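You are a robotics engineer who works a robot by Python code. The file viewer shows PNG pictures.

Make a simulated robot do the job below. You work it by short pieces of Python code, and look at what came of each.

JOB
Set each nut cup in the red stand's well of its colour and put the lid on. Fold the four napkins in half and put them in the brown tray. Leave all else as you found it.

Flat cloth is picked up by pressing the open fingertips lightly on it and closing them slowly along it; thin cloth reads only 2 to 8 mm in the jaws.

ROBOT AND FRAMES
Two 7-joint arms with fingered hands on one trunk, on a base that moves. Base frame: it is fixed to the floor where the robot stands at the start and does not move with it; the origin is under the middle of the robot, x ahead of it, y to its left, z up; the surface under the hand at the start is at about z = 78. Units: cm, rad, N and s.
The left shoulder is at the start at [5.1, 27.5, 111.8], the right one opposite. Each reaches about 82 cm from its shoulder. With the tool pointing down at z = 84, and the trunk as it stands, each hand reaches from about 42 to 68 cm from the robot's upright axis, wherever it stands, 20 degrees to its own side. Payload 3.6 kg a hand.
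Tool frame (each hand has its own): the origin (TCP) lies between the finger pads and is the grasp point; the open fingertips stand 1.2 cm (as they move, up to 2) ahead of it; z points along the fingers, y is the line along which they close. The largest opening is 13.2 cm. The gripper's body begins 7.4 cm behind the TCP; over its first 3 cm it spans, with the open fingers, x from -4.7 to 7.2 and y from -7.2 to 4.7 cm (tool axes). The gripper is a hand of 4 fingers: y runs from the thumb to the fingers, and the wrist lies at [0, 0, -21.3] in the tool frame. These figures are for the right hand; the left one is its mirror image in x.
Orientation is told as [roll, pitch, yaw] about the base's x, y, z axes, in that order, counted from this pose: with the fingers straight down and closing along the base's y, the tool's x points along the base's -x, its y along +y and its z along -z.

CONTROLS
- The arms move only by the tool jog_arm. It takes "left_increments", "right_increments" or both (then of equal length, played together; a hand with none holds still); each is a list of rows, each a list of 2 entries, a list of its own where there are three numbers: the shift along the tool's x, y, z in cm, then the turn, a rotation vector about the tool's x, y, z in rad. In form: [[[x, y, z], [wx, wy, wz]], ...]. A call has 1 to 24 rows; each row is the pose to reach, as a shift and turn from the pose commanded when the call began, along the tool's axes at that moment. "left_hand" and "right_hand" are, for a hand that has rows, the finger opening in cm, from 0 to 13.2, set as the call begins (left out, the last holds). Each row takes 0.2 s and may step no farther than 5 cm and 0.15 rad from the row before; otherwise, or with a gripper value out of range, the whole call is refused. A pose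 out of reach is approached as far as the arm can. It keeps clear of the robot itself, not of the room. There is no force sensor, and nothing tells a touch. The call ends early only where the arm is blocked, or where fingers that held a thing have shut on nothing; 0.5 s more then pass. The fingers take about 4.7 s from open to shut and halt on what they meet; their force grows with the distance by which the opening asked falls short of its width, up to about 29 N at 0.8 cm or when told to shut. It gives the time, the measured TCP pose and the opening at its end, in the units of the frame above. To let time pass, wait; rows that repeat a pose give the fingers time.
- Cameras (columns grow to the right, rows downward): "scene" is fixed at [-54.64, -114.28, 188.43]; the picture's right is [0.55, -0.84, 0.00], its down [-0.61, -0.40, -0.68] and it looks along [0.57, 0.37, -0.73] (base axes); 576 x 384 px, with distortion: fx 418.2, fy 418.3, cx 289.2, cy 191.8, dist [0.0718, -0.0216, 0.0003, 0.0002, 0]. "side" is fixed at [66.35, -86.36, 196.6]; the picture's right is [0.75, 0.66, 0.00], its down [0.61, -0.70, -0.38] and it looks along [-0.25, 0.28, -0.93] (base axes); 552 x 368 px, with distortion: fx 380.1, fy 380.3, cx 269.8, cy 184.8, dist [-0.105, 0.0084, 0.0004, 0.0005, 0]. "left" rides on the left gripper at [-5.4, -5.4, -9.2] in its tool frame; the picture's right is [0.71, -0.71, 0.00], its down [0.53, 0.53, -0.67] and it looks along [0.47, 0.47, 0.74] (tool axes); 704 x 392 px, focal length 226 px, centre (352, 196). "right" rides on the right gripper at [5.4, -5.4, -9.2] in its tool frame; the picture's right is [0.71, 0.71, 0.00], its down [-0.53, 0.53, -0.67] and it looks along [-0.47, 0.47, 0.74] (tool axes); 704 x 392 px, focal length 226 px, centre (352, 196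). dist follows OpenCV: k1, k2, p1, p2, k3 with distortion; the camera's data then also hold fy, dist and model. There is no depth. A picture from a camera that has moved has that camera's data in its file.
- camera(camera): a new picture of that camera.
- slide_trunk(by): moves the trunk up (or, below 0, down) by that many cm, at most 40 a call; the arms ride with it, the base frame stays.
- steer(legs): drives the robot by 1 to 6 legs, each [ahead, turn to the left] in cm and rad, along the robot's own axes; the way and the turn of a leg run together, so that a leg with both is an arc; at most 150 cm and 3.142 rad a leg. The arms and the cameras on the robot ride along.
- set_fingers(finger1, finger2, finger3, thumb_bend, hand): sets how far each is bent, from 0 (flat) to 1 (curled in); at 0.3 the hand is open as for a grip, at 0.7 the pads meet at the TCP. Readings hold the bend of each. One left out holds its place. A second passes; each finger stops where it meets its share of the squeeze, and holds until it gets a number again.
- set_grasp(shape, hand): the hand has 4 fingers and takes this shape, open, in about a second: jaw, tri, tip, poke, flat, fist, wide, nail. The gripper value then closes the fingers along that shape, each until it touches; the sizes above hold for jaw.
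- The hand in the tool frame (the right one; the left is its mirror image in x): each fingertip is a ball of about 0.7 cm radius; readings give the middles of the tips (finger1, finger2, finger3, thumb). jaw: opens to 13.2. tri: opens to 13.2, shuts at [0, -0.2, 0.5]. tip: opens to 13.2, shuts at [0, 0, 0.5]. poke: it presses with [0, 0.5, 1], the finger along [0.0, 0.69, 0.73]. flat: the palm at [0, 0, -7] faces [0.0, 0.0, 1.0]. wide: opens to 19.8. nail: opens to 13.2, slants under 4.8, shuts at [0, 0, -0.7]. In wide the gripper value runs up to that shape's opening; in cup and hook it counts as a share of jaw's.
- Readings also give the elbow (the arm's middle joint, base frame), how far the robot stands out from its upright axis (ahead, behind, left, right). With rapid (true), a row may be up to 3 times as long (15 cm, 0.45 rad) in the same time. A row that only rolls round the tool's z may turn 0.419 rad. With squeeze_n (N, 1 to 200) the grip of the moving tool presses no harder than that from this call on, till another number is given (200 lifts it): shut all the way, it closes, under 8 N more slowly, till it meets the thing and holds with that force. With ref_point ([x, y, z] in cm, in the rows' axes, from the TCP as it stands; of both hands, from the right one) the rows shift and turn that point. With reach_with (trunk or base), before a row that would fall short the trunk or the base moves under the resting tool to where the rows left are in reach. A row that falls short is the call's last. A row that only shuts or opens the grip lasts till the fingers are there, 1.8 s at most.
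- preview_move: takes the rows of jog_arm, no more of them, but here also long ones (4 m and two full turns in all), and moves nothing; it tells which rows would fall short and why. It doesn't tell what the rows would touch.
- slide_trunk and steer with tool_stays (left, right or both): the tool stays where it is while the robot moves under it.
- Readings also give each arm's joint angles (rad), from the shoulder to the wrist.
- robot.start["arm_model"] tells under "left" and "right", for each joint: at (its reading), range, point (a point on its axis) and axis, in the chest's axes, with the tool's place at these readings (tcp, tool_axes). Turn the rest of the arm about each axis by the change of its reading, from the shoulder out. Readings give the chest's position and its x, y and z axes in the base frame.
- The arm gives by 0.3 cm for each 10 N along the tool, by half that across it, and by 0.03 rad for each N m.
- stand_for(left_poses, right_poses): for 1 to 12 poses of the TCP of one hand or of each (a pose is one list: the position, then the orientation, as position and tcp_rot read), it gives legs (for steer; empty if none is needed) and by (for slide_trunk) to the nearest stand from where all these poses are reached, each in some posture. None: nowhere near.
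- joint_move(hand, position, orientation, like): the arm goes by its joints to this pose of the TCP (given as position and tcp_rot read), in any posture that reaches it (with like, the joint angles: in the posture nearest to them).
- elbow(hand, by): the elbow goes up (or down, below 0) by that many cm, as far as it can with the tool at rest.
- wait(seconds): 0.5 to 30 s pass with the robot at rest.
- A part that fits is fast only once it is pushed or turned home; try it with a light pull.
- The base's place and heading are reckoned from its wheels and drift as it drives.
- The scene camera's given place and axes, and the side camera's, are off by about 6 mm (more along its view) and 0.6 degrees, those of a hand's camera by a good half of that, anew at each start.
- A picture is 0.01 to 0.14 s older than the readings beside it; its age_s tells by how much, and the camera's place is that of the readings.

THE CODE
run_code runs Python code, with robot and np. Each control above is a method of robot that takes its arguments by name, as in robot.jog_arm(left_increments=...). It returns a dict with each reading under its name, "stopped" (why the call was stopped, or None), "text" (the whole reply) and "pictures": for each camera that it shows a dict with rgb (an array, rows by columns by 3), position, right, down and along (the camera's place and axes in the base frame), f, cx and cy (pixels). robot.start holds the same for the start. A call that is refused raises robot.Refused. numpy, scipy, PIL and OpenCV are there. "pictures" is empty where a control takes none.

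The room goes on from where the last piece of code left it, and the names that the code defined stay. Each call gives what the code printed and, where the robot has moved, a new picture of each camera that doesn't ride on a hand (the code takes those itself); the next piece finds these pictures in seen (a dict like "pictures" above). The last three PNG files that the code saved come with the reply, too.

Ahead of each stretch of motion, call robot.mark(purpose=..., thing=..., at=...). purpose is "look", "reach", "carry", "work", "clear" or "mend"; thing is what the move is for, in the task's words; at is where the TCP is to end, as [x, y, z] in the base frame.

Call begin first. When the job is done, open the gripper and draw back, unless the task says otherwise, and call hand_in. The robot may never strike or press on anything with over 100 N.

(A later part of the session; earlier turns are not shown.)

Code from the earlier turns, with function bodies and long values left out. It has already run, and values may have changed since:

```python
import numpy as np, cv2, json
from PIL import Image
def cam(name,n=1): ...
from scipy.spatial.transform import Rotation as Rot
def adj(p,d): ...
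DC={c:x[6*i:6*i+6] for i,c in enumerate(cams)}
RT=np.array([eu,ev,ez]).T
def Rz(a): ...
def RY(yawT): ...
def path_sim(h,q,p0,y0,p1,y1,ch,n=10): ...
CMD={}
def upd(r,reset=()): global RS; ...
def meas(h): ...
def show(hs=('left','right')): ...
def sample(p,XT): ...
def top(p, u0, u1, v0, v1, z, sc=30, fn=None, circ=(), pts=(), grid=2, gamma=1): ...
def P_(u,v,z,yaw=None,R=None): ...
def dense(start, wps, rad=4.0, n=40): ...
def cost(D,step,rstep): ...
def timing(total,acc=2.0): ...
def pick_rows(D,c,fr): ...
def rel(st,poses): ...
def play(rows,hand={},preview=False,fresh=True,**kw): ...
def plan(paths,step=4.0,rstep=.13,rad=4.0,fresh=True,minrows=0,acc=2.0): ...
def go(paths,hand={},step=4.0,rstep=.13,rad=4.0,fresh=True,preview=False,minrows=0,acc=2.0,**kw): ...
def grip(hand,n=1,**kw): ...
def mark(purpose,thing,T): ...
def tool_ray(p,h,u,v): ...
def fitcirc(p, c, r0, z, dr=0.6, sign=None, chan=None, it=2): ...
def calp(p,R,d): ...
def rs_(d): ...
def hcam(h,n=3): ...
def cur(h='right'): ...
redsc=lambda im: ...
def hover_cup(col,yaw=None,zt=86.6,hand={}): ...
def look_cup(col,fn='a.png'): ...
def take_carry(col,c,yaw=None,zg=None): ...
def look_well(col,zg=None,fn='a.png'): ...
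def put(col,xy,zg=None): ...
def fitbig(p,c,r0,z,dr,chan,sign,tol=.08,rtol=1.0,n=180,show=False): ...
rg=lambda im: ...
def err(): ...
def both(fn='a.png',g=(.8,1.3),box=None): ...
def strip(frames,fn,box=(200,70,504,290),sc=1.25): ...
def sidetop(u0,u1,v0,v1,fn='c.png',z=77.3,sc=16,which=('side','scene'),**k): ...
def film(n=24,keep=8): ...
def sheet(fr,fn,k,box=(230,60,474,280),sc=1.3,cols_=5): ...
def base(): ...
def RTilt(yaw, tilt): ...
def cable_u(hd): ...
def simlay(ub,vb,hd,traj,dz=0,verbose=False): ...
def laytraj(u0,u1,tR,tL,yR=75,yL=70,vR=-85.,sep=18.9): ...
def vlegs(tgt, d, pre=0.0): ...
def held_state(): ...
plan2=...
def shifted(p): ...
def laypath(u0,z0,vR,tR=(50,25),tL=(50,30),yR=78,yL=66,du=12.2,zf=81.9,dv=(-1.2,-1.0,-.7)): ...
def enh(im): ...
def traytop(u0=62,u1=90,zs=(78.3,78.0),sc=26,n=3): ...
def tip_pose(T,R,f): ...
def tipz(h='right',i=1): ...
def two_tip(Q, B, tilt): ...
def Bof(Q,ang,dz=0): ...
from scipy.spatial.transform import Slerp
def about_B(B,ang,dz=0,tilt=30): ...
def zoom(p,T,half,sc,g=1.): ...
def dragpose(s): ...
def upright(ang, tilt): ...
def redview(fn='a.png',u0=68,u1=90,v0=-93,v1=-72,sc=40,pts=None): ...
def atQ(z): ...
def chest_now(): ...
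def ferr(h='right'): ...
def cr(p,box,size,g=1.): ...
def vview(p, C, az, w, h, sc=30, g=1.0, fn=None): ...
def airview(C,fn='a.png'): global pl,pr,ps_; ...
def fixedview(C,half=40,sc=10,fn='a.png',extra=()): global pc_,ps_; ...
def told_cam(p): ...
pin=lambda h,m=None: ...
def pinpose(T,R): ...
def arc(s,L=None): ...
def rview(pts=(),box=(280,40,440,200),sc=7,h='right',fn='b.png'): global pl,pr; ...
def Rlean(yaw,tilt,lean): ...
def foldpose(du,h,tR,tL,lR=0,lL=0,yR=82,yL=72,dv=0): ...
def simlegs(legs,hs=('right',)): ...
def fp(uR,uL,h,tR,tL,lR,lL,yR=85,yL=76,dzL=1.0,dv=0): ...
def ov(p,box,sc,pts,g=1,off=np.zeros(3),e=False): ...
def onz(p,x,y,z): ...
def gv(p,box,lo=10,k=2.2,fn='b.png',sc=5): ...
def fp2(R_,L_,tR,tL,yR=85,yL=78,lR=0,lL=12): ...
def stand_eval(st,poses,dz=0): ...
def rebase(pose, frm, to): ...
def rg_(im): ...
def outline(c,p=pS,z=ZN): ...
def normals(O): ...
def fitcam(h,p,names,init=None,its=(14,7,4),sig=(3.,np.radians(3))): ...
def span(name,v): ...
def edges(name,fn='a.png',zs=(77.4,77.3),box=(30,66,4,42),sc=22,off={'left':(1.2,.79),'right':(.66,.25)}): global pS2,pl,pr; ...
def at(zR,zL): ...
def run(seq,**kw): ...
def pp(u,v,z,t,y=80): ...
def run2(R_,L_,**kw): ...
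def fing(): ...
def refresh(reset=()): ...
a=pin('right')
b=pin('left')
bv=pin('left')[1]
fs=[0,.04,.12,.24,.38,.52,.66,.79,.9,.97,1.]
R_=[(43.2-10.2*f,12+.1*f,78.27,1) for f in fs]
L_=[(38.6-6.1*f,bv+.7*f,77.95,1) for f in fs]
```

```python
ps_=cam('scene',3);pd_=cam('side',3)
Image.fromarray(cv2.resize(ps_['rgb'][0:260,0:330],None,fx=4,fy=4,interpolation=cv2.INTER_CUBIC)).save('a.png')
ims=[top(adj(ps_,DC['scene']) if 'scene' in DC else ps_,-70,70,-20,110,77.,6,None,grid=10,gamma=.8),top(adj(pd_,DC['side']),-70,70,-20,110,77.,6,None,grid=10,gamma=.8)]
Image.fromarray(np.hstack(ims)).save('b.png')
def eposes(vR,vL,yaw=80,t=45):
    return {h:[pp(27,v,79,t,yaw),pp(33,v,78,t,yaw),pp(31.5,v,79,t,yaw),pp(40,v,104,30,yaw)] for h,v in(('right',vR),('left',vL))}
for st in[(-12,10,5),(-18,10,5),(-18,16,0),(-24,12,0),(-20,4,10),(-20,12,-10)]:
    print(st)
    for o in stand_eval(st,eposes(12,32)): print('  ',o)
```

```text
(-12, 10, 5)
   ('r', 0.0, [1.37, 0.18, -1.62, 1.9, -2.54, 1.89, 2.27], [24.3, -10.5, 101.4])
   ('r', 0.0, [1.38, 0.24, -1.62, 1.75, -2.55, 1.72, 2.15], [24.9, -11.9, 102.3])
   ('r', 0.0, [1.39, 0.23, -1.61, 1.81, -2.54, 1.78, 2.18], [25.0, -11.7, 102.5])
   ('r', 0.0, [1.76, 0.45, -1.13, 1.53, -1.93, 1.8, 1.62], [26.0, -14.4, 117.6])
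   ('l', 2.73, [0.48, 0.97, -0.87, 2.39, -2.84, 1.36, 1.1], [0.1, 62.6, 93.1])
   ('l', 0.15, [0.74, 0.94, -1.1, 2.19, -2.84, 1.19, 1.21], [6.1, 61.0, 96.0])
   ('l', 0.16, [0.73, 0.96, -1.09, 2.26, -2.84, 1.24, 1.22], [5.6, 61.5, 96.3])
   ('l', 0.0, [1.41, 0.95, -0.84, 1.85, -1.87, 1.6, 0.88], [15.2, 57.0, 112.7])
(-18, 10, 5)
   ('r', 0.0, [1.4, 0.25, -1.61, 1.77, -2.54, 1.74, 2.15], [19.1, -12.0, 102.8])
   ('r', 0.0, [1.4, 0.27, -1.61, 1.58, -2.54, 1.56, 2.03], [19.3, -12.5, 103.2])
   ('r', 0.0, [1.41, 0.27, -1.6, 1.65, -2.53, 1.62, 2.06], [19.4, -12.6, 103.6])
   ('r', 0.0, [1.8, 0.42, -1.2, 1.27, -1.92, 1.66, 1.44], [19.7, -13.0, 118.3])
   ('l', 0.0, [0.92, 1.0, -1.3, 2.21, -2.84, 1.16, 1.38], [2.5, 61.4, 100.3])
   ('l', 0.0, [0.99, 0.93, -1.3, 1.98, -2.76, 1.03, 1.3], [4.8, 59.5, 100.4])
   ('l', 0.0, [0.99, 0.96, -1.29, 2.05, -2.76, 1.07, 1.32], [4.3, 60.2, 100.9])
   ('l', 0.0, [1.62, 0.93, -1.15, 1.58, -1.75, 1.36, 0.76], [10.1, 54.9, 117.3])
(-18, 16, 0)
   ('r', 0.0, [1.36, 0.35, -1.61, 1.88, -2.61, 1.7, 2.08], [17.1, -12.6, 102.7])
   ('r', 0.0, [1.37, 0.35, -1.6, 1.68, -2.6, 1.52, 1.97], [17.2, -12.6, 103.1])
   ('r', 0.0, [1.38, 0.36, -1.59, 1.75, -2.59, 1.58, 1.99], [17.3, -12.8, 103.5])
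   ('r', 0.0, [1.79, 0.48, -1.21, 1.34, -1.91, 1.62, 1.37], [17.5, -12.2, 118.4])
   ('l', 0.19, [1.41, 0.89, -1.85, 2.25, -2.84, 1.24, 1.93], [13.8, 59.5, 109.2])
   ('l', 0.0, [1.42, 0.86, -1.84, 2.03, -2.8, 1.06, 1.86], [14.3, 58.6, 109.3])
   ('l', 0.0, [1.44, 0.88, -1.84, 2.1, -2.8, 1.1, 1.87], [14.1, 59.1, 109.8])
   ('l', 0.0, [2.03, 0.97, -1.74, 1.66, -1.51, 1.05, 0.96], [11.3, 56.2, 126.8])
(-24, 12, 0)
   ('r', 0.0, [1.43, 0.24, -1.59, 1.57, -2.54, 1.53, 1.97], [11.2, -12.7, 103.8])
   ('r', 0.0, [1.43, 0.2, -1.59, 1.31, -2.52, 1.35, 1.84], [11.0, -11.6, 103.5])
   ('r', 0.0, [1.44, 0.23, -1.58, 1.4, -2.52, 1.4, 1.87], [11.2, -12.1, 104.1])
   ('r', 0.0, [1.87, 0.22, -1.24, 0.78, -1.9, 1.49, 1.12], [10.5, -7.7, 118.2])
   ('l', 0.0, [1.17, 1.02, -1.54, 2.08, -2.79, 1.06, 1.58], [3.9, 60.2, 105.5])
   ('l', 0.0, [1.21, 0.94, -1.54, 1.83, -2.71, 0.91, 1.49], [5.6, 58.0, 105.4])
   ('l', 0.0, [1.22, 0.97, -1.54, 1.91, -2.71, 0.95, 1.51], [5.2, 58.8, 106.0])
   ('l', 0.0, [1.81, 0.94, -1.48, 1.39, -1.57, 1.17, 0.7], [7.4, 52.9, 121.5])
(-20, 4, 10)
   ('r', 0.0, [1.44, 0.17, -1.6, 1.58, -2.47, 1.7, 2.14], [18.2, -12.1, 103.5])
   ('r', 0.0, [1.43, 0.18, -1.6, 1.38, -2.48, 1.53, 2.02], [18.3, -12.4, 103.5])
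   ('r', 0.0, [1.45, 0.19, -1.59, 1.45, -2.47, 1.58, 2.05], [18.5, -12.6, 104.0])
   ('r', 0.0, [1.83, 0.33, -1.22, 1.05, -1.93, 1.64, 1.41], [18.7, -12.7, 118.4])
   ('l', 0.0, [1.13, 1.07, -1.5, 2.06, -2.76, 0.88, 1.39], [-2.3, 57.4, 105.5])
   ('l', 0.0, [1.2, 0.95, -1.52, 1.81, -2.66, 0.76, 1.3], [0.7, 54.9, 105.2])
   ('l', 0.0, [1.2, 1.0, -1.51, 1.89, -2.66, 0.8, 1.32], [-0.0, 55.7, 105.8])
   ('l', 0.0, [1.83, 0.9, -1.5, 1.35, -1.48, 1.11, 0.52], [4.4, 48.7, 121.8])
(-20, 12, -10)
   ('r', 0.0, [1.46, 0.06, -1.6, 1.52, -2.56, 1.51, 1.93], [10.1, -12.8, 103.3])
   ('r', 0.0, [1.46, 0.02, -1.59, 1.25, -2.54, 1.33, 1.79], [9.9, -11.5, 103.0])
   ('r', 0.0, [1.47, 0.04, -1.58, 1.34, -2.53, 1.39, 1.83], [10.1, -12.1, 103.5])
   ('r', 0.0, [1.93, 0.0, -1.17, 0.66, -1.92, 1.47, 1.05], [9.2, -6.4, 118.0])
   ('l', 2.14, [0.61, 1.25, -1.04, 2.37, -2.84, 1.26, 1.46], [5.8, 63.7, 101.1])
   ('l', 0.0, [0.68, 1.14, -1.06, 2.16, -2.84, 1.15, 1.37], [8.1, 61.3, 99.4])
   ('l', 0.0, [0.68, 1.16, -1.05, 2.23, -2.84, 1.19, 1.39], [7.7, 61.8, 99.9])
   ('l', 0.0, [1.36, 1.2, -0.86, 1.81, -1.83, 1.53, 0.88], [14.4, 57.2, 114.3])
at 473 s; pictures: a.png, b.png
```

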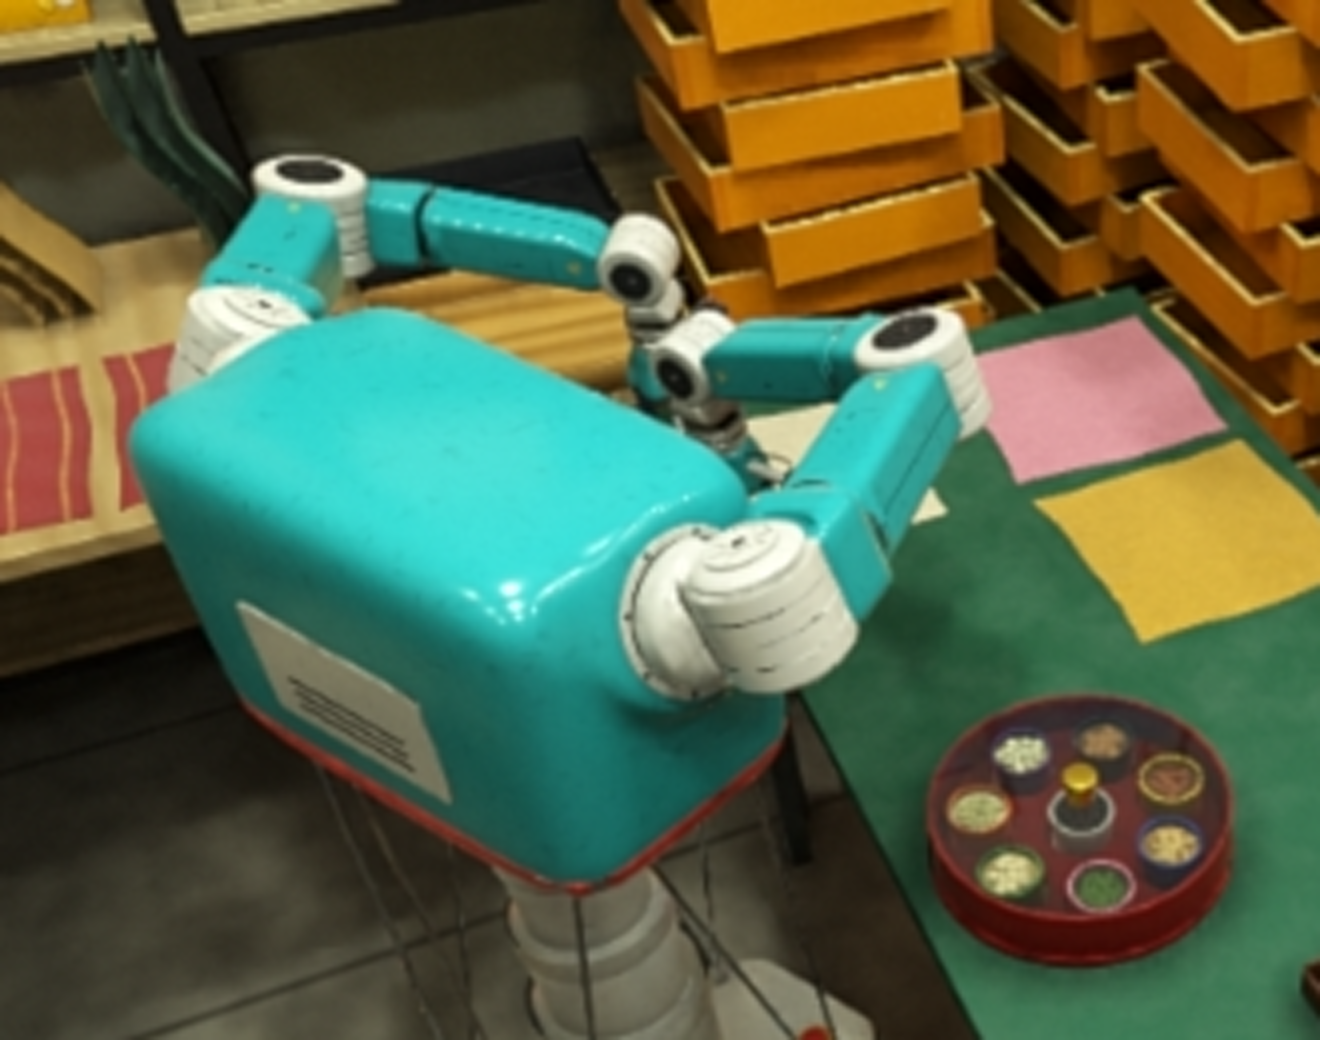

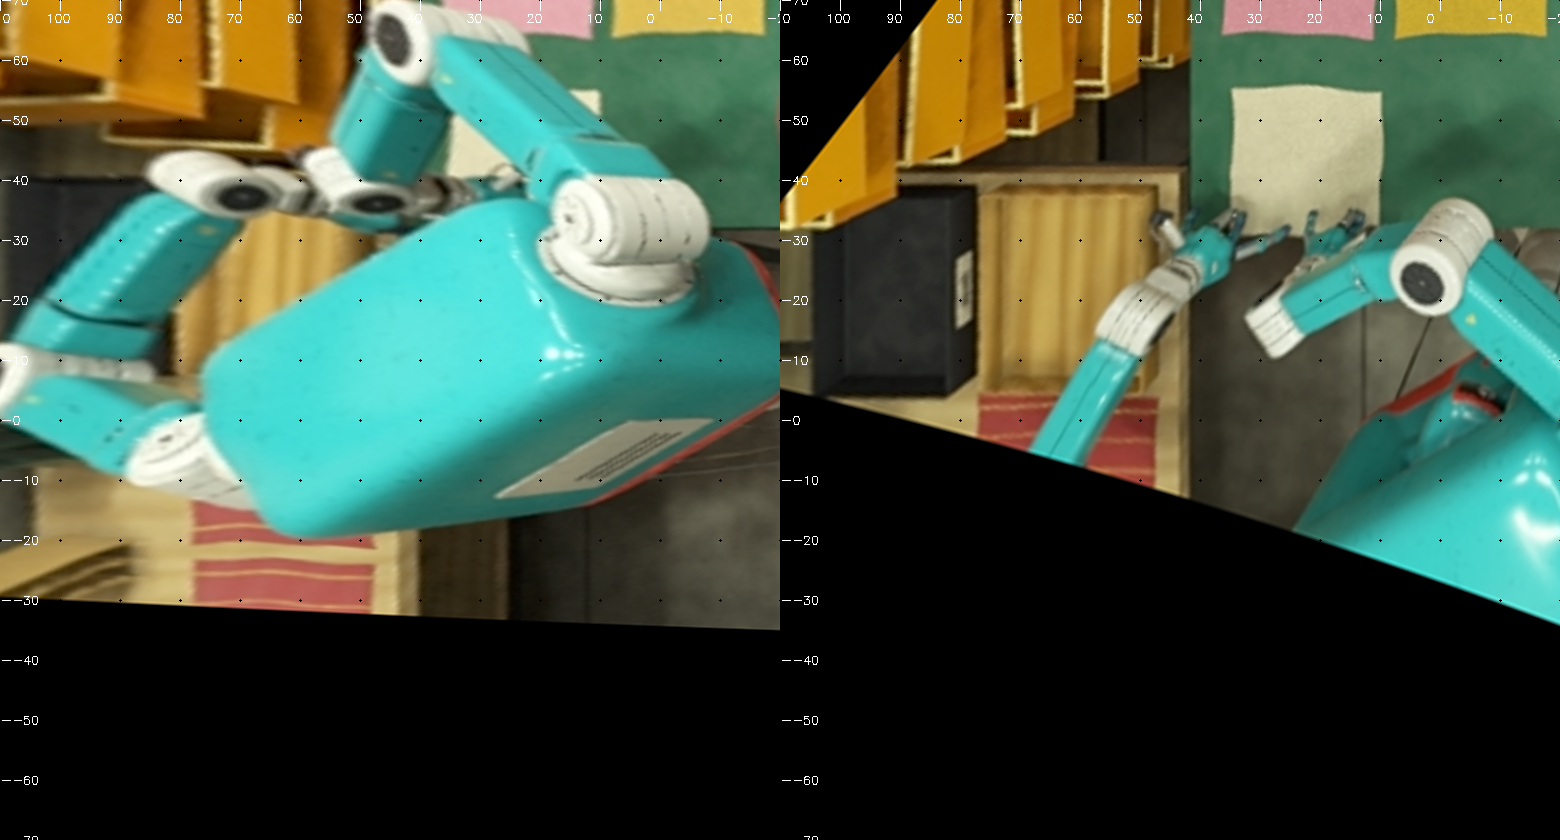

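```python
print([(j['range']) for j in robot.start['arm_model']['left']['joints']] if 'joints' in robot.start['arm_model']['left'] else robot.start['arm_model']['left'].keys())
for st,yw in[((-17,-6,15),80),((-17,-6,15),100),((-15,-12,22),100),((-19,0,12),80),((-19,0,12),100),((-14,-20,30),102)]:
    print(st,yw)
    for o in stand_eval(st,eposes(12,32,yw,48)): print('  ',o)
```

```text
dict_keys(['at', 'range', 'point', 'axis', 'slides', 'tcp', 'tool_axes'])
(-17, -6, 15) 80
   ('r', 0.0, [1.48, -0.1, -1.6, 1.24, -2.43, 1.72, 2.16], [17.7, -11.7, 103.0])
   ('r', 0.0, [1.47, -0.08, -1.61, 1.06, -2.44, 1.56, 2.04], [18.1, -12.2, 102.8])
   ('r', 0.0, [1.49, -0.07, -1.6, 1.13, -2.43, 1.61, 2.07], [18.3, -12.3, 103.3])
   ('r', 0.0, [1.89, 0.1, -1.19, 0.75, -1.99, 1.67, 1.42], [19.4, -12.9, 117.9])
   ('l', 0.0, [1.03, 1.24, -1.44, 2.0, -2.77, 0.59, 1.23], [-9.0, 51.2, 106.4])
   ('l', 0.0, [1.13, 1.09, -1.49, 1.76, -2.64, 0.51, 1.15], [-4.5, 49.0, 105.7])
   ('l', 0.0, [1.12, 1.14, -1.48, 1.84, -2.66, 0.54, 1.17], [-5.7, 49.8, 106.4])
   ('l', 0.0, [1.87, 0.98, -1.64, 1.3, -1.29, 1.02, 0.25], [1.6, 42.2, 122.9])
(-17, -6, 15) 100
   ('r', 0.0, [1.43, 0.08, -1.61, 1.53, -2.6, 1.58, 1.99], [21.0, -16.4, 102.7])
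   ('r', 0.0, [1.43, 0.12, -1.61, 1.38, -2.61, 1.42, 1.89], [21.7, -17.5, 102.8])
   ('r', 0.0, [1.44, 0.12, -1.6, 1.44, -2.6, 1.47, 1.91], [21.7, -17.4, 103.2])
   ('r', 0.0, [1.84, 0.27, -1.2, 1.03, -1.92, 1.54, 1.22], [22.3, -17.6, 118.1])
   ('l', 0.02, [0.71, 1.02, -1.0, 2.06, -2.84, 1.11, 1.24], [-9.8, 48.9, 97.4])
   ('l', 0.0, [0.81, 0.89, -1.02, 1.81, -2.79, 1.03, 1.17], [-5.8, 46.5, 96.7])
   ('l', 0.0, [0.8, 0.93, -1.01, 1.89, -2.79, 1.06, 1.19], [-6.7, 47.3, 97.2])
   ('l', 0.0, [1.5, 0.83, -0.93, 1.34, -1.94, 1.5, 0.68], [4.5, 42.0, 113.7])
(-15, -12, 22) 100
   ('r', 0.0, [1.46, 0.0, -1.61, 1.4, -2.54, 1.61, 2.04], [22.4, -15.7, 102.9])
   ('r', 0.0, [1.45, 0.06, -1.62, 1.27, -2.55, 1.46, 1.95], [23.6, -17.0, 102.9])
   ('r', 0.0, [1.46, 0.05, -1.61, 1.32, -2.54, 1.51, 1.97], [23.6, -16.8, 103.4])
   ('r', 0.0, [1.85, 0.25, -1.2, 0.99, -1.94, 1.59, 1.3], [25.0, -18.1, 118.1])
   ('l', 0.0, [1.1, 1.12, -1.47, 1.94, -2.8, 0.81, 1.45], [-10.3, 44.5, 105.7])
   ('l', 0.0, [1.17, 0.96, -1.49, 1.69, -2.71, 0.74, 1.38], [-5.8, 42.2, 104.7])
   ('l', 0.0, [1.17, 1.01, -1.49, 1.77, -2.71, 0.77, 1.39], [-6.9, 43.0, 105.4])
   ('l', 0.0, [1.81, 0.85, -1.5, 1.17, -1.5, 1.14, 0.52], [1.0, 35.9, 121.0])
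(-19, 0, 12) 80
   ('r', 0.0, [1.44, 0.06, -1.6, 1.46, -2.49, 1.73, 2.16], [18.1, -11.7, 102.9])
   ('r', 0.0, [1.44, 0.07, -1.61, 1.27, -2.5, 1.57, 2.05], [18.4, -12.2, 102.9])
   ('r', 0.0, [1.45, 0.08, -1.6, 1.34, -2.49, 1.62, 2.08], [18.6, -12.3, 103.4])
   ('r', 0.0, [1.85, 0.24, -1.2, 0.95, -1.97, 1.67, 1.42], [19.3, -12.8, 118.0])
   ('l', 0.0, [1.08, 1.14, -1.48, 2.05, -2.84, 0.76, 1.37], [-5.5, 55.3, 105.6])
   ('l', 0.0, [1.15, 1.01, -1.51, 1.8, -2.73, 0.66, 1.3], [-1.8, 52.9, 105.0])
   ('l', 0.0, [1.15, 1.06, -1.5, 1.88, -2.74, 0.69, 1.31], [-2.7, 53.7, 105.7])
   ('l', 0.0, [1.86, 0.94, -1.58, 1.33, -1.39, 1.06, 0.41], [3.1, 46.2, 122.6])
(-19, 0, 12) 100
   ('r', 0.0, [1.39, 0.22, -1.61, 1.7, -2.67, 1.57, 1.96], [20.2, -16.8, 102.4])
   ('r', 0.0, [1.39, 0.26, -1.61, 1.53, -2.66, 1.39, 1.86], [20.6, -17.7, 102.7])
   ('r', 0.0, [1.4, 0.26, -1.6, 1.59, -2.65, 1.45, 1.88], [20.7, -17.7, 103.1])
   ('r', 0.0, [1.82, 0.39, -1.22, 1.16, -1.89, 1.51, 1.18], [20.9, -17.2, 118.4])
   ('l', 0.15, [1.32, 0.99, -1.73, 2.07, -2.84, 1.13, 1.85], [0.3, 51.7, 108.2])
   ('l', 0.0, [1.34, 0.89, -1.72, 1.83, -2.78, 1.0, 1.79], [2.6, 49.4, 107.4])
   ('l', 0.0, [1.35, 0.93, -1.72, 1.91, -2.79, 1.04, 1.8], [2.0, 50.2, 108.1])
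   ('l', 0.0, [1.91, 0.88, -1.62, 1.35, -1.54, 1.15, 0.88], [4.0, 44.3, 123.5])
(-14, -20, 30) 102
   ('r', 0.0, [1.49, -0.09, -1.6, 1.13, -2.47, 1.55, 2.0], [21.4, -16.7, 103.3])
   ('r', 0.0, [1.47, -0.03, -1.61, 1.02, -2.48, 1.41, 1.91], [22.8, -17.8, 103.0])
   ('r', 0.0, [1.49, -0.03, -1.6, 1.08, -2.47, 1.46, 1.93], [22.8, -17.6, 103.5])
   ('r', 0.0, [1.88, 0.15, -1.22, 0.72, -1.95, 1.56, 1.25], [24.3, -18.3, 118.1])
   ('l', 0.0, [1.13, 1.03, -1.43, 1.66, -2.58, 0.6, 1.15], [-14.5, 35.8, 105.0])
   ('l', 0.0, [1.22, 0.84, -1.48, 1.38, -2.46, 0.53, 1.05], [-8.9, 33.2, 104.2])
   ('l', 0.0, [1.21, 0.9, -1.47, 1.48, -2.48, 0.56, 1.08], [-10.4, 34.2, 104.9])
   ('l', 0.0, [1.81, 0.57, -1.49, 0.63, -1.35, 1.16, 0.12], [1.2, 24.1, 119.0])
at 473 s; pictures: none, as the robot has not moved
```

```python
print(robot.start['arm_model']['left']['range'],robot.start['arm_model']['right']['range'])
for d in(16,20,24):
  for yw in(100,106):
    st=(7.22-d*np.cos(np.radians(30.7)),-14.68-d*np.sin(np.radians(30.7)),30.7);print(d,np.round(st,1),yw)
    for o in stand_eval(st,eposes(12,32,yw,48)): print('  ',o)
```

```text
[[-1.15192, 2.96706], [-0.40143, 2.56563], [-2.56563, 2.56563], [0.03491, 2.51327], [-2.86234, 2.86234], [-2.00713, 2.00713], [-3.00197, 3.00197]] [[-1.15192, 2.96706], [-0.40143, 2.56563], [-2.56563, 2.56563], [0.03491, 2.51327], [-2.86234, 2.86234], [-2.00713, 2.00713], [-3.00197, 3.00197]]
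16 [ -6.5 -22.8  30.7] 100
   ('r', 0.0, [1.53, -0.32, -1.6, 0.92, -2.42, 1.6, 2.04], [22.2, -15.9, 102.9])
   ('r', 0.0, [1.5, -0.24, -1.62, 0.87, -2.43, 1.49, 1.97], [24.5, -16.9, 102.6])
   ('r', 0.0, [1.52, -0.24, -1.6, 0.91, -2.42, 1.53, 1.99], [24.3, -16.7, 103.2])
   ('r', 0.0, [1.92, 0.04, -1.17, 0.74, -1.99, 1.66, 1.41], [28.6, -18.4, 117.9])
   ('l', 0.0, [1.05, 1.24, -1.42, 1.82, -2.62, 0.49, 1.12], [-14.2, 34.4, 106.8])
   ('l', 0.0, [1.14, 1.06, -1.48, 1.6, -2.52, 0.46, 1.05], [-8.5, 33.3, 105.5])
   ('l', 0.0, [1.13, 1.12, -1.47, 1.67, -2.53, 0.48, 1.07], [-10.0, 33.7, 106.3])
   ('l', 0.0, [1.83, 0.91, -1.6, 1.11, -1.3, 1.06, 0.21], [0.4, 27.8, 121.7])
16 [ -6.5 -22.8  30.7] 106
   ('r', 0.0, [1.51, -0.25, -1.6, 1.06, -2.46, 1.58, 2.02], [24.2, -16.7, 103.0])
   ('r', 0.0, [1.49, -0.16, -1.62, 1.01, -2.47, 1.46, 1.95], [26.6, -17.9, 102.8])
   ('r', 0.0, [1.51, -0.17, -1.61, 1.05, -2.46, 1.5, 1.97], [26.4, -17.6, 103.3])
   ('r', 0.0, [1.89, 0.09, -1.17, 0.85, -1.98, 1.63, 1.36], [30.2, -19.5, 118.0])
   ('l', 0.0, [1.05, 1.22, -1.43, 1.85, -2.71, 0.61, 1.28], [-13.6, 34.3, 106.5])
   ('l', 0.0, [1.13, 1.04, -1.46, 1.63, -2.62, 0.58, 1.22], [-8.1, 33.1, 105.1])
   ('l', 0.0, [1.13, 1.1, -1.45, 1.7, -2.63, 0.6, 1.23], [-9.5, 33.6, 105.9])
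   ('l', 0.0, [1.81, 0.9, -1.54, 1.13, -1.41, 1.1, 0.38], [0.7, 27.8, 121.2])
20 [-10.  -24.9  30.7] 100
   ('r', 0.0, [1.53, -0.36, -1.6, 0.71, -2.41, 1.47, 1.92], [17.4, -17.5, 102.9])
   ('r', 0.0, [1.5, -0.32, -1.61, 0.58, -2.41, 1.33, 1.82], [18.6, -18.1, 102.2])
   ('r', 0.0, [1.52, -0.31, -1.6, 0.66, -2.41, 1.39, 1.86], [19.0, -18.0, 102.9])
   ('r', 0.85, [1.98, -0.1, -1.23, 0.34, -1.92, 1.53, 1.19], [21.1, -18.2, 117.8])
   ('l', 0.0, [1.1, 1.15, -1.44, 1.65, -2.45, 0.43, 0.97], [-14.8, 32.0, 106.3])
   ('l', 0.0, [1.2, 0.97, -1.52, 1.4, -2.32, 0.38, 0.87], [-8.8, 30.2, 105.5])
   ('l', 0.0, [1.19, 1.03, -1.5, 1.48, -2.34, 0.41, 0.9], [-10.5, 30.9, 106.2])
   ('l', 0.0, [1.8, 0.73, -1.57, 0.75, -1.24, 1.12, 0.01], [1.4, 22.8, 119.9])
20 [-10.  -24.9  30.7] 106
   ('r', 0.0, [1.52, -0.27, -1.6, 0.88, -2.45, 1.46, 1.92], [20.1, -18.4, 103.0])
   ('r', 0.0, [1.49, -0.22, -1.61, 0.78, -2.46, 1.33, 1.83], [21.7, -19.3, 102.6])
   ('r', 0.0, [1.51, -0.21, -1.6, 0.84, -2.45, 1.38, 1.85], [21.8, -19.1, 103.2])
   ('r', 0.0, [1.97, -0.09, -1.18, 0.35, -1.95, 1.5, 1.09], [21.5, -18.4, 117.8])
   ('l', 0.0, [1.09, 1.13, -1.42, 1.68, -2.58, 0.55, 1.15], [-14.4, 31.8, 105.9])
   ('l', 0.0, [1.18, 0.95, -1.47, 1.43, -2.47, 0.5, 1.07], [-8.7, 30.0, 104.8])
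   ('l', 0.0, [1.17, 1.01, -1.46, 1.51, -2.49, 0.53, 1.09], [-10.2, 30.7, 105.5])
   ('l', 0.0, [1.79, 0.73, -1.53, 0.79, -1.35, 1.13, 0.18], [1.4, 22.9, 119.7])
24 [-13.4 -26.9  30.7] 100
   ('r', 0.79, [1.53, -0.38, -1.57, 0.54, -2.42, 1.35, 1.81], [13.4, -19.4, 102.7])
   ('r', 1.12, [1.49, -0.38, -1.57, 0.34, -2.41, 1.19, 1.69], [13.4, -19.6, 101.9])
   ('r', 0.8, [1.52, -0.38, -1.57, 0.39, -2.4, 1.24, 1.71], [13.4, -19.5, 102.5])
   ('r', 3.79, [1.99, -0.2, -1.24, 0.05, -1.93, 1.43, 1.02], [15.0, -18.9, 116.8])
   ('l', 0.0, [1.16, 1.06, -1.47, 1.45, -2.24, 0.37, 0.77], [-15.0, 29.2, 106.1])
   ('l', 0.0, [1.27, 0.86, -1.6, 1.15, -1.98, 0.3, 0.59], [-8.6, 26.5, 105.6])
   ('l', 0.0, [1.26, 0.92, -1.57, 1.26, -2.06, 0.32, 0.66], [-10.4, 27.5, 106.3])
   ('l', 1.77, [1.78, 0.41, -1.54, 0.09, -1.12, 1.23, -0.33], [4.1, 13.6, 116.8])
24 [-13.4 -26.9  30.7] 106
   ('r', 0.0, [1.52, -0.34, -1.59, 0.61, -2.43, 1.31, 1.78], [14.6, -19.7, 102.8])
   ('r', 0.06, [1.48, -0.38, -1.57, 0.33, -2.42, 1.12, 1.62], [13.5, -19.7, 101.7])
   ('r', 0.0, [1.51, -0.33, -1.57, 0.49, -2.43, 1.21, 1.68], [15.1, -20.0, 102.5])
   ('r', 2.86, [1.98, -0.16, -1.28, 0.11, -1.85, 1.4, 0.94], [16.0, -19.3, 116.9])
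   ('l', 0.0, [1.14, 1.05, -1.43, 1.49, -2.43, 0.49, 1.0], [-14.9, 29.0, 105.4])
   ('l', 0.0, [1.23, 0.85, -1.51, 1.2, -2.25, 0.42, 0.87], [-8.9, 26.4, 104.6])
   ('l', 0.0, [1.22, 0.91, -1.49, 1.3, -2.3, 0.45, 0.91], [-10.5, 27.4, 105.3])
   ('l', 1.39, [1.79, 0.42, -1.56, 0.14, -1.17, 1.21, -0.18], [4.1, 13.7, 117.0])
at 473 s; pictures: none, as the robot has not moved
```

```python
r=run2([(33.0,12.1,78.27,1)]*2+[(33.1,12.1,78.9,1),(33,12.1,80.2,2),(32.6,12.1,82,4),(32.2,12.1,83,6)],[(32.1,bv+.7,78.05,1),(31.65,bv+.7,78.1,1),(31.7,bv+.7,78.9,1),(31.7,bv+.7,80.2,2),(31.6,bv+.7,82,4),(31.4,bv+.7,83,6)])
pb=both('c.png');edges('cream',box=(24,60,4,42))
```

```text
None w 0.14 0.0 t 474.9 press [0.01, -0.06] tips [[[30.85, 83.06], [31.91, 83.19]], [[31.9, 82.79], [32.86, 83.11]]]
at 475 s; pictures: scene, side, c.png, a.png, b.png
```

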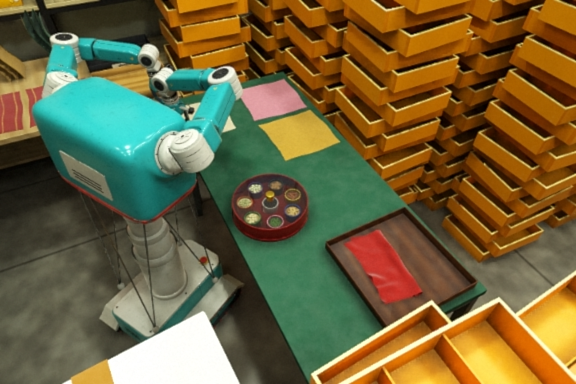

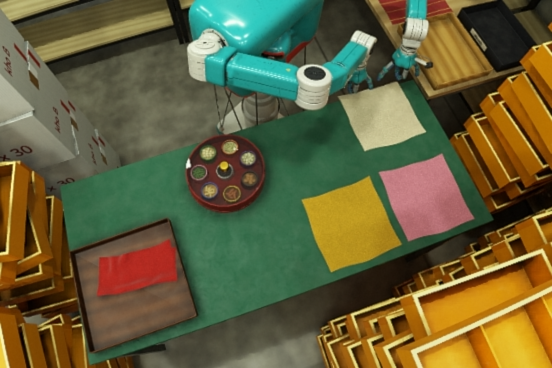

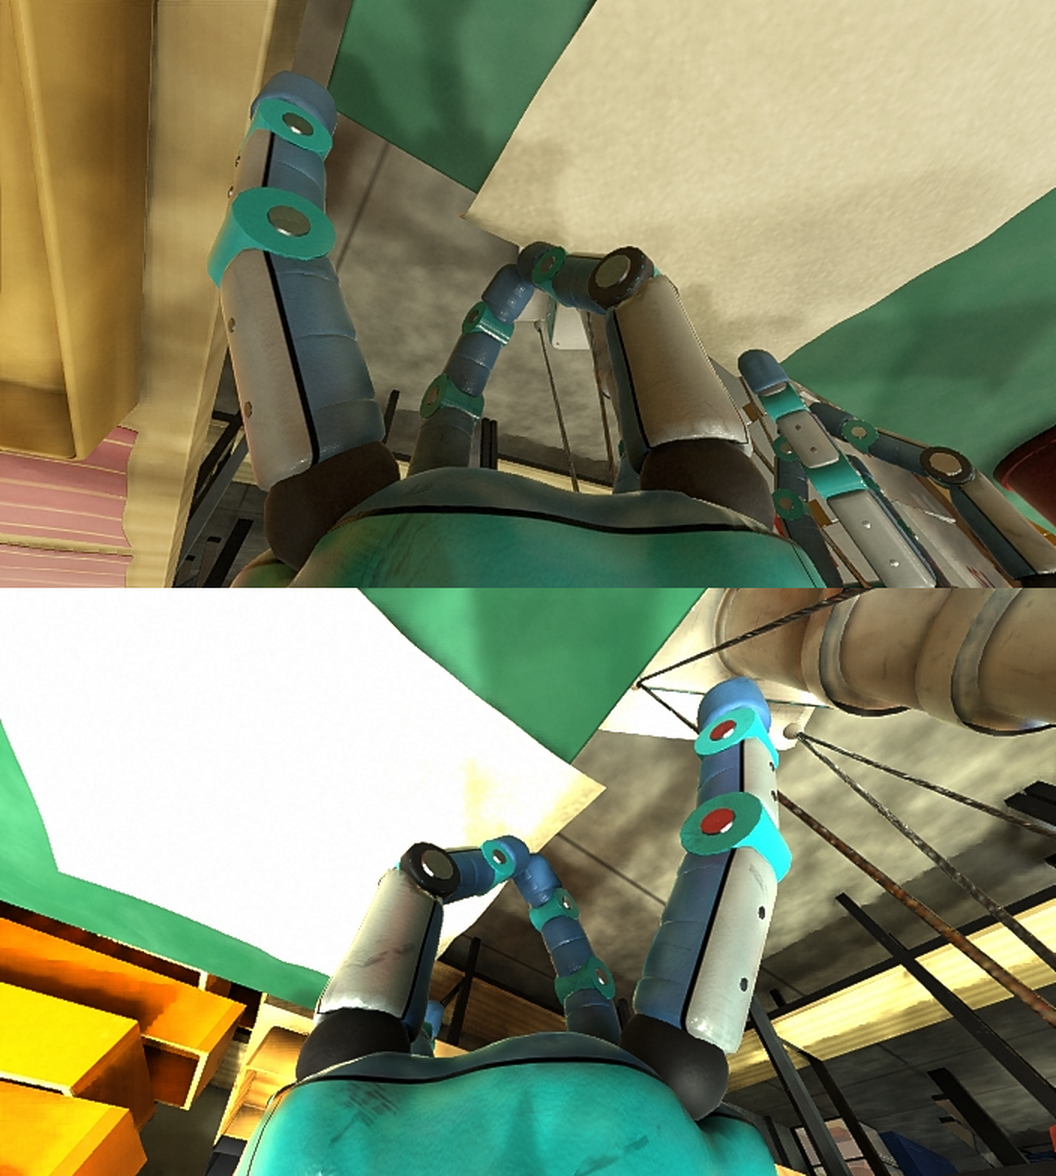

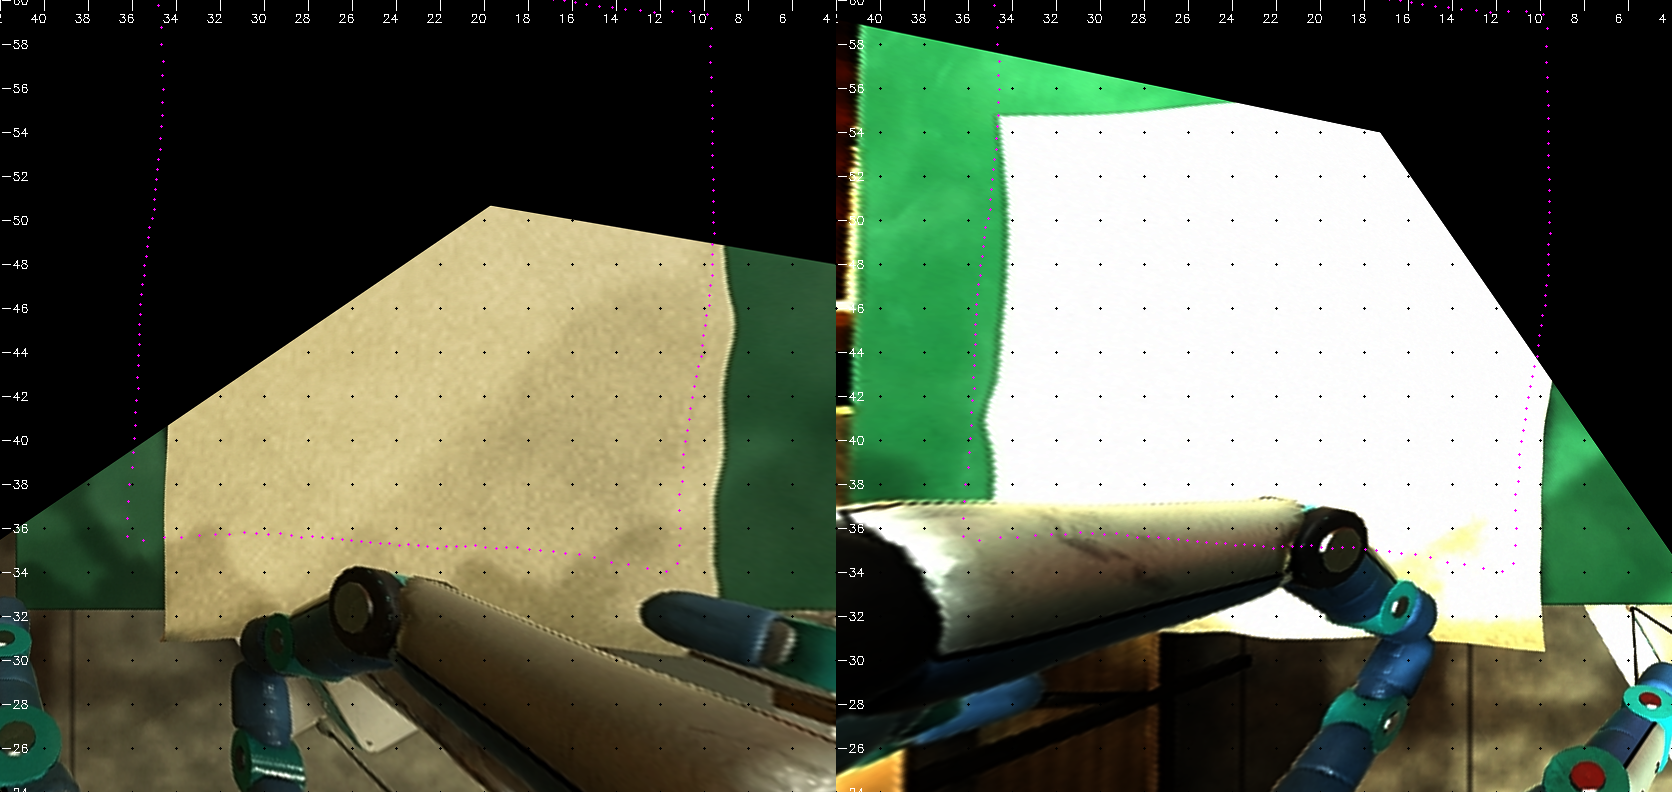

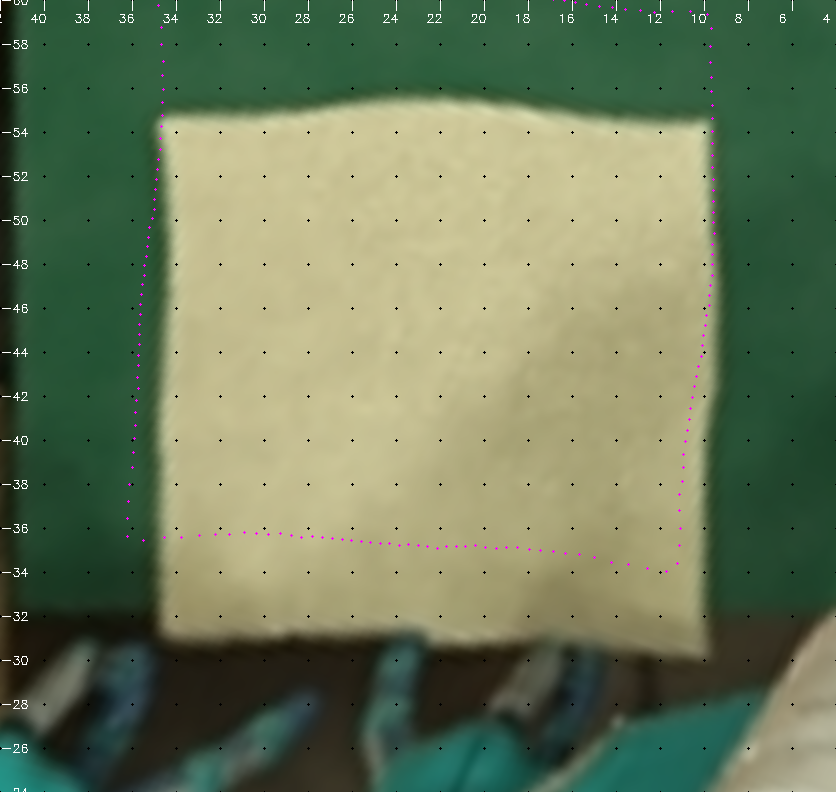

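```python
mark('reach','cream napkin',[29,32,78.5])
r=upd(robot.steer(legs=[[-16.,0.]]),('left','right'));show()
def f2pose(T,w,yaw=104,t=48): return tip_pose(np.array(T,float),RTilt(yaw,t),np.array([0,w/2+.7,.5]))
W={'right':[f2pose([24,9.5,78.5],5.6,100,40),f2pose([27,11.9,75.6],5.6)],'left':[f2pose([23.4,29.3,78.5],5.6,100,40),f2pose([26.5,31.6,75.7],5.6)]}
rows=plan2(W,step=3,rad=3,acc=2)
r=play(rows,preview=True)
if 'every row' in r['text']:
    r=play(rows,hand={'left':5.6,'right':5.6});print(r['stopped']);show();ferr('left');ferr('right');pb=both('c.png',g=(.9,1.5))
```

```text
t 476.9 base [ -5.83 -22.7 ] 30.7 chest [-15.48, -16.32, 109.08] [0.9985, 0.0062, -0.0535]
left [17.57 23.7  83.49] [-5.9   0.11 79.99] w 0.07 elbow [-11.18  34.98 108.29] q [1.136, 1.204, -1.145, 1.99, -1.703, 1.363, 0.323]
right [18.37  3.96 83.46] [-6.02  0.29 80.05] w 0.0 elbow [ 31.31 -18.87 112.69] q [1.78, 0.059, -1.545, 1.457, -1.527, 1.363, 2.442]
right hand would fall short: row 4, 5, 6, 7, 8, 9 (row 4: the arm would meet the robot's body; short by 1.7 cm and 0.122 rad; the last pose is in reach with the trunk moved by -30.0 cm; with reach_with the robot looks for a place from which the rows are in reach)
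left fingertips at the last pose, as now bent (base frame): [[42.8, 22.1, 78.9], [40.6, 13.6, 78.0], [38.1, 5.4, 78.8], [41.3, 13.4, 78.7]]
right fingertips at the last pose, as now bent (base frame): [[28.7, -12.0, 78.6], [31.3, -3.8, 77.9], [33.5, 4.6, 78.7], [31.9, -3.9, 78.7]]
at 477 s; pictures: scene, side
```

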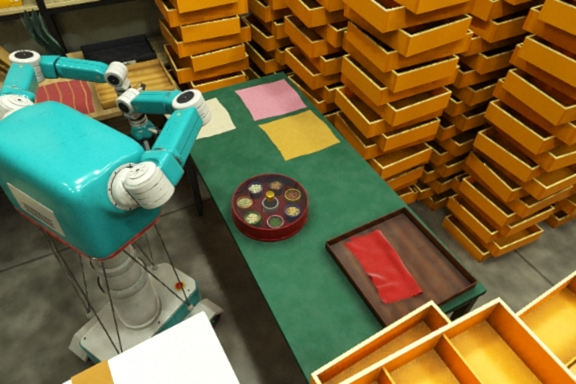

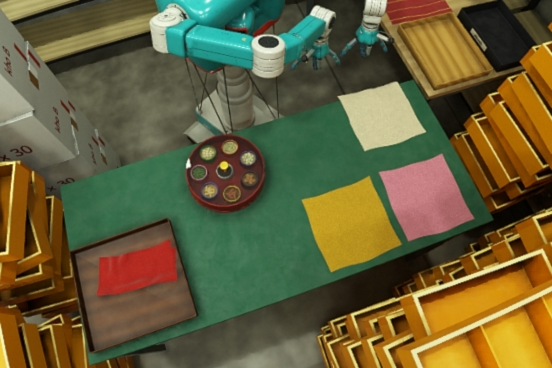

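```python
def prev_at(st,W,verbose=False):
    b=base();out=[]
    a={h+'_increments':rel(meas(h),[rebase(p,st,b) for p in W[h]]) for h in W}
    r=robot.preview_move(**a);t=r['text'].split('\n')
    return [x[:170] for x in t if 'fingertips' not in x]
def pickW(vR,vL,yaw,t,ue=31.4):
    return {h:[f2pose([ue-4.5,v,76.5],5.6,yaw,t),f2pose([ue-.5,v,75.3],5.6,yaw,t),f2pose([ue-.5,v,78.3],0,yaw,t),pp(36,v,90,t-8,yaw),pp(38,v,104,30,yaw)] for h,v in(('right',vR),('left',vL))}
b=base()
for hd in(38,44,50):
    for yw,t in((104,48),(110,45)):
        print(hd,yw,t,prev_at((b[0],b[1],hd),pickW(12,31.8,yw,t)))
```

```text
38 104 48 ['every row is in reach']
38 110 45 ['every row is in reach']
44 104 48 ['every row is in reach']
44 110 45 ['every row is in reach']
50 104 48 ['left hand would fall short: row 5 (row 5: the arm is stretched; short by 0.4 cm and 0.0 rad; the last pose is in reach with the trunk moved by 5.0 cm; with reach_with the']
50 110 45 ['every row is in reach']
at 477 s; pictures: scene, side
```

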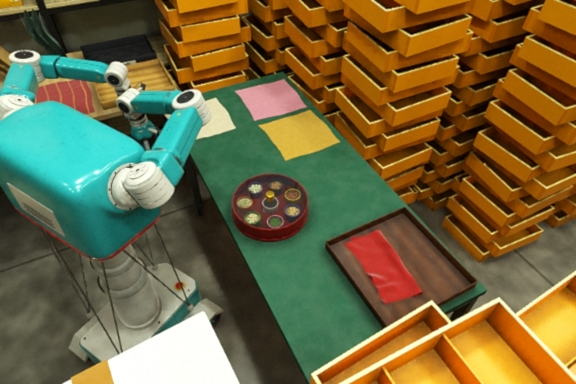

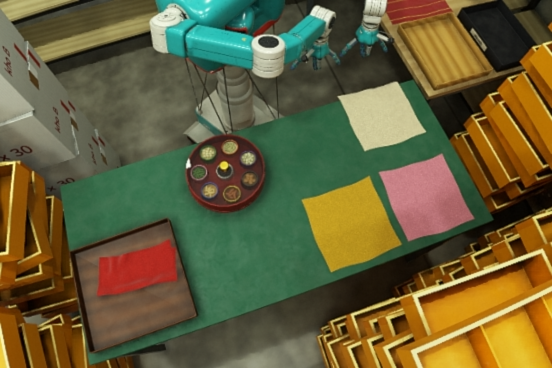

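```python
r=upd(robot.steer(legs=[[0.,float(np.radians(11.5))]]),('left','right'));show()
W={'right':[f2pose([22,11,80],5.6,100,30),f2pose([27,11.9,75.6],5.6)],'left':[f2pose([20,30,80],5.6,100,30),f2pose([26.5,31.6,75.7],5.6)]}
rows=plan2(W,step=3.2,rad=4,acc=2)
r=play(rows,preview=True)
if 'every row' in r['text']:
    r=play(rows,hand={'left':5.6,'right':5.6});print(r['stopped']);show();ferr('left');ferr('right');pb=both('c.png',g=(.9,1.5))
```

```text
t 478.1 base [ -6.1  -23.28] 42.1 chest [-15.39, -17.08, 109.09] [0.9767, 0.2077, -0.0534]
left [ 8.41 26.79 83.51] [-5.9   0.11 91.68] w 0.07 elbow [-22.09  32.04 108.3 ] q [1.136, 1.204, -1.145, 1.988, -1.703, 1.363, 0.321]
right [13.08  7.59 83.42] [-6.02  0.29 91.68] w 0.1 elbow [ 30.42 -12.13 112.72] q [1.78, 0.059, -1.545, 1.459, -1.529, 1.363, 2.443]
every row is in reach
None
t 481.0 base [ -6.1  -23.28] 42.1 chest [-15.35, -17.08, 109.1] [0.9767, 0.2078, -0.0538]
left [27.53 31.93 77.78] [-47.9   -1.78 100.28] w 5.71 elbow [-16.44  29.32  97.78] q [0.923, 0.855, -1.072, 1.573, -2.365, 0.644, 0.517]
right [30.41 12.58 79.11] [-49.22  -1.83  99.47] w 5.58 elbow [ 29.   -11.88 106.39] q [1.618, -0.044, -1.766, 1.197, -2.215, 1.6, 2.304]
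tips [[25.46, 40.9, 78.51], [25.58, 31.65, 74.9], [28.16, 21.55, 78.48], [30.22, 32.33, 80.03]] err [-0.88 -0.14 -0.86] [-0.04  1.58  3.81]
tips [[31.38, 3.09, 79.39], [28.65, 12.35, 76.05], [28.52, 21.43, 79.79], [33.06, 12.94, 81.38]] err [1.5  0.2  0.57] [1.29 2.18 4.37]
at 481 s; pictures: scene, side, c.png
```

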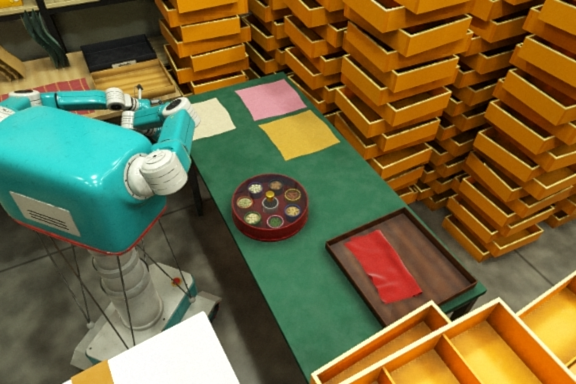

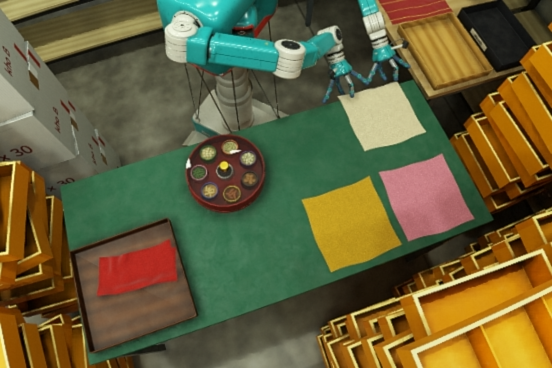

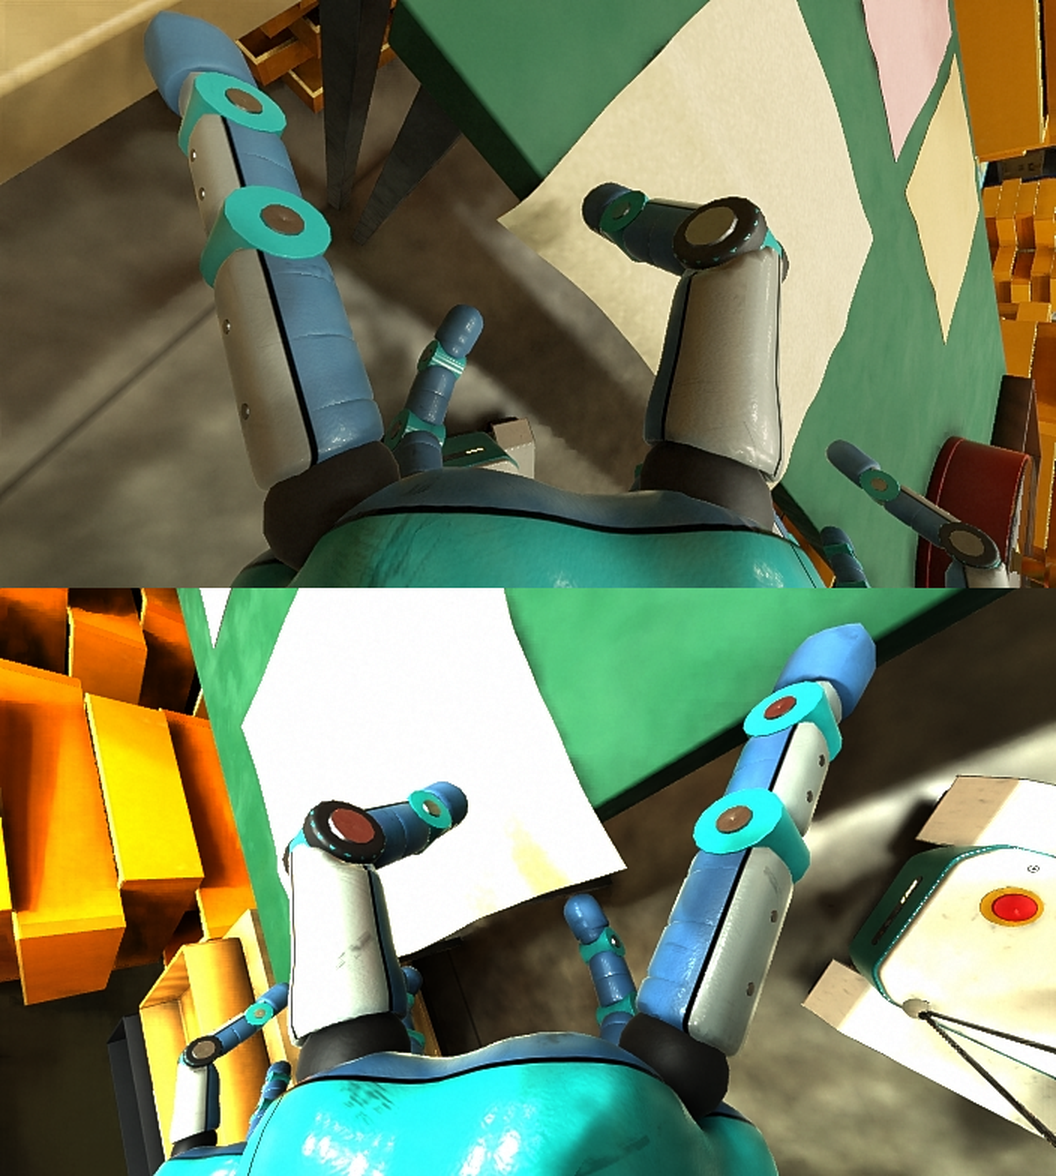

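```python
mark('mend','cream napkin: free the crossed spare fingers',[28.5,32,78.5])
def sh(p,dv,du=0,dz=0): return (p[0]+RT@np.array([du,dv,dz]),p[1])
def mid(a,b,f): return (a[0]+(b[0]-a[0])*f,Slerp([0,1],Rot.from_matrix([a[1],b[1]]))(f).as_matrix())
rows={}
for h,s in(('right',-1),('left',1)):
    m=meas(h);c=CMD[h]
    rows[h]=[sh(m,.4*s),sh(m,1.3*s),sh(mid(m,c,.3),1.8*s),sh(mid(m,c,.8),1.6*s),sh(c,.9*s),sh(c,.2*s),c]
r=play(rows,fresh=False);print(r['stopped']);show();ferr('left');ferr('right');pb=both('c.png',g=(.9,1.5))
```

```text
None
t 482.8 base [ -6.1  -23.28] 42.1 chest [-15.35, -17.07, 109.1] [0.9767, 0.2078, -0.0537]
left [28.36 32.1  78.58] [-47.9   0.  104. ] w 5.71 elbow [-15.61  29.06  97.49] q [0.929, 0.826, -1.038, 1.564, -2.395, 0.698, 0.59]
right [28.88 12.39 78.54] [-48.13  -0.11 104.  ] w 5.54 elbow [ 29.   -11.88 106.39] q [1.621, -0.045, -1.773, 1.244, -2.218, 1.581, 2.272]
tips [[25.71, 40.93, 79.03], [26.45, 31.6, 75.7], [30.11, 22.77, 79.0], [31.0, 32.74, 80.83]] err [-0.06  0.02 -0.06] [-0.1 -0.  -0. ]
tips [[30.61, 3.03, 79.12], [27.11, 11.92, 75.51], [25.99, 21.38, 79.05], [31.52, 13.04, 80.76]] err [-0.03  0.01  0.  ] [ 0.13 -0.08  0.09]
at 483 s; pictures: scene, side, c.png
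```

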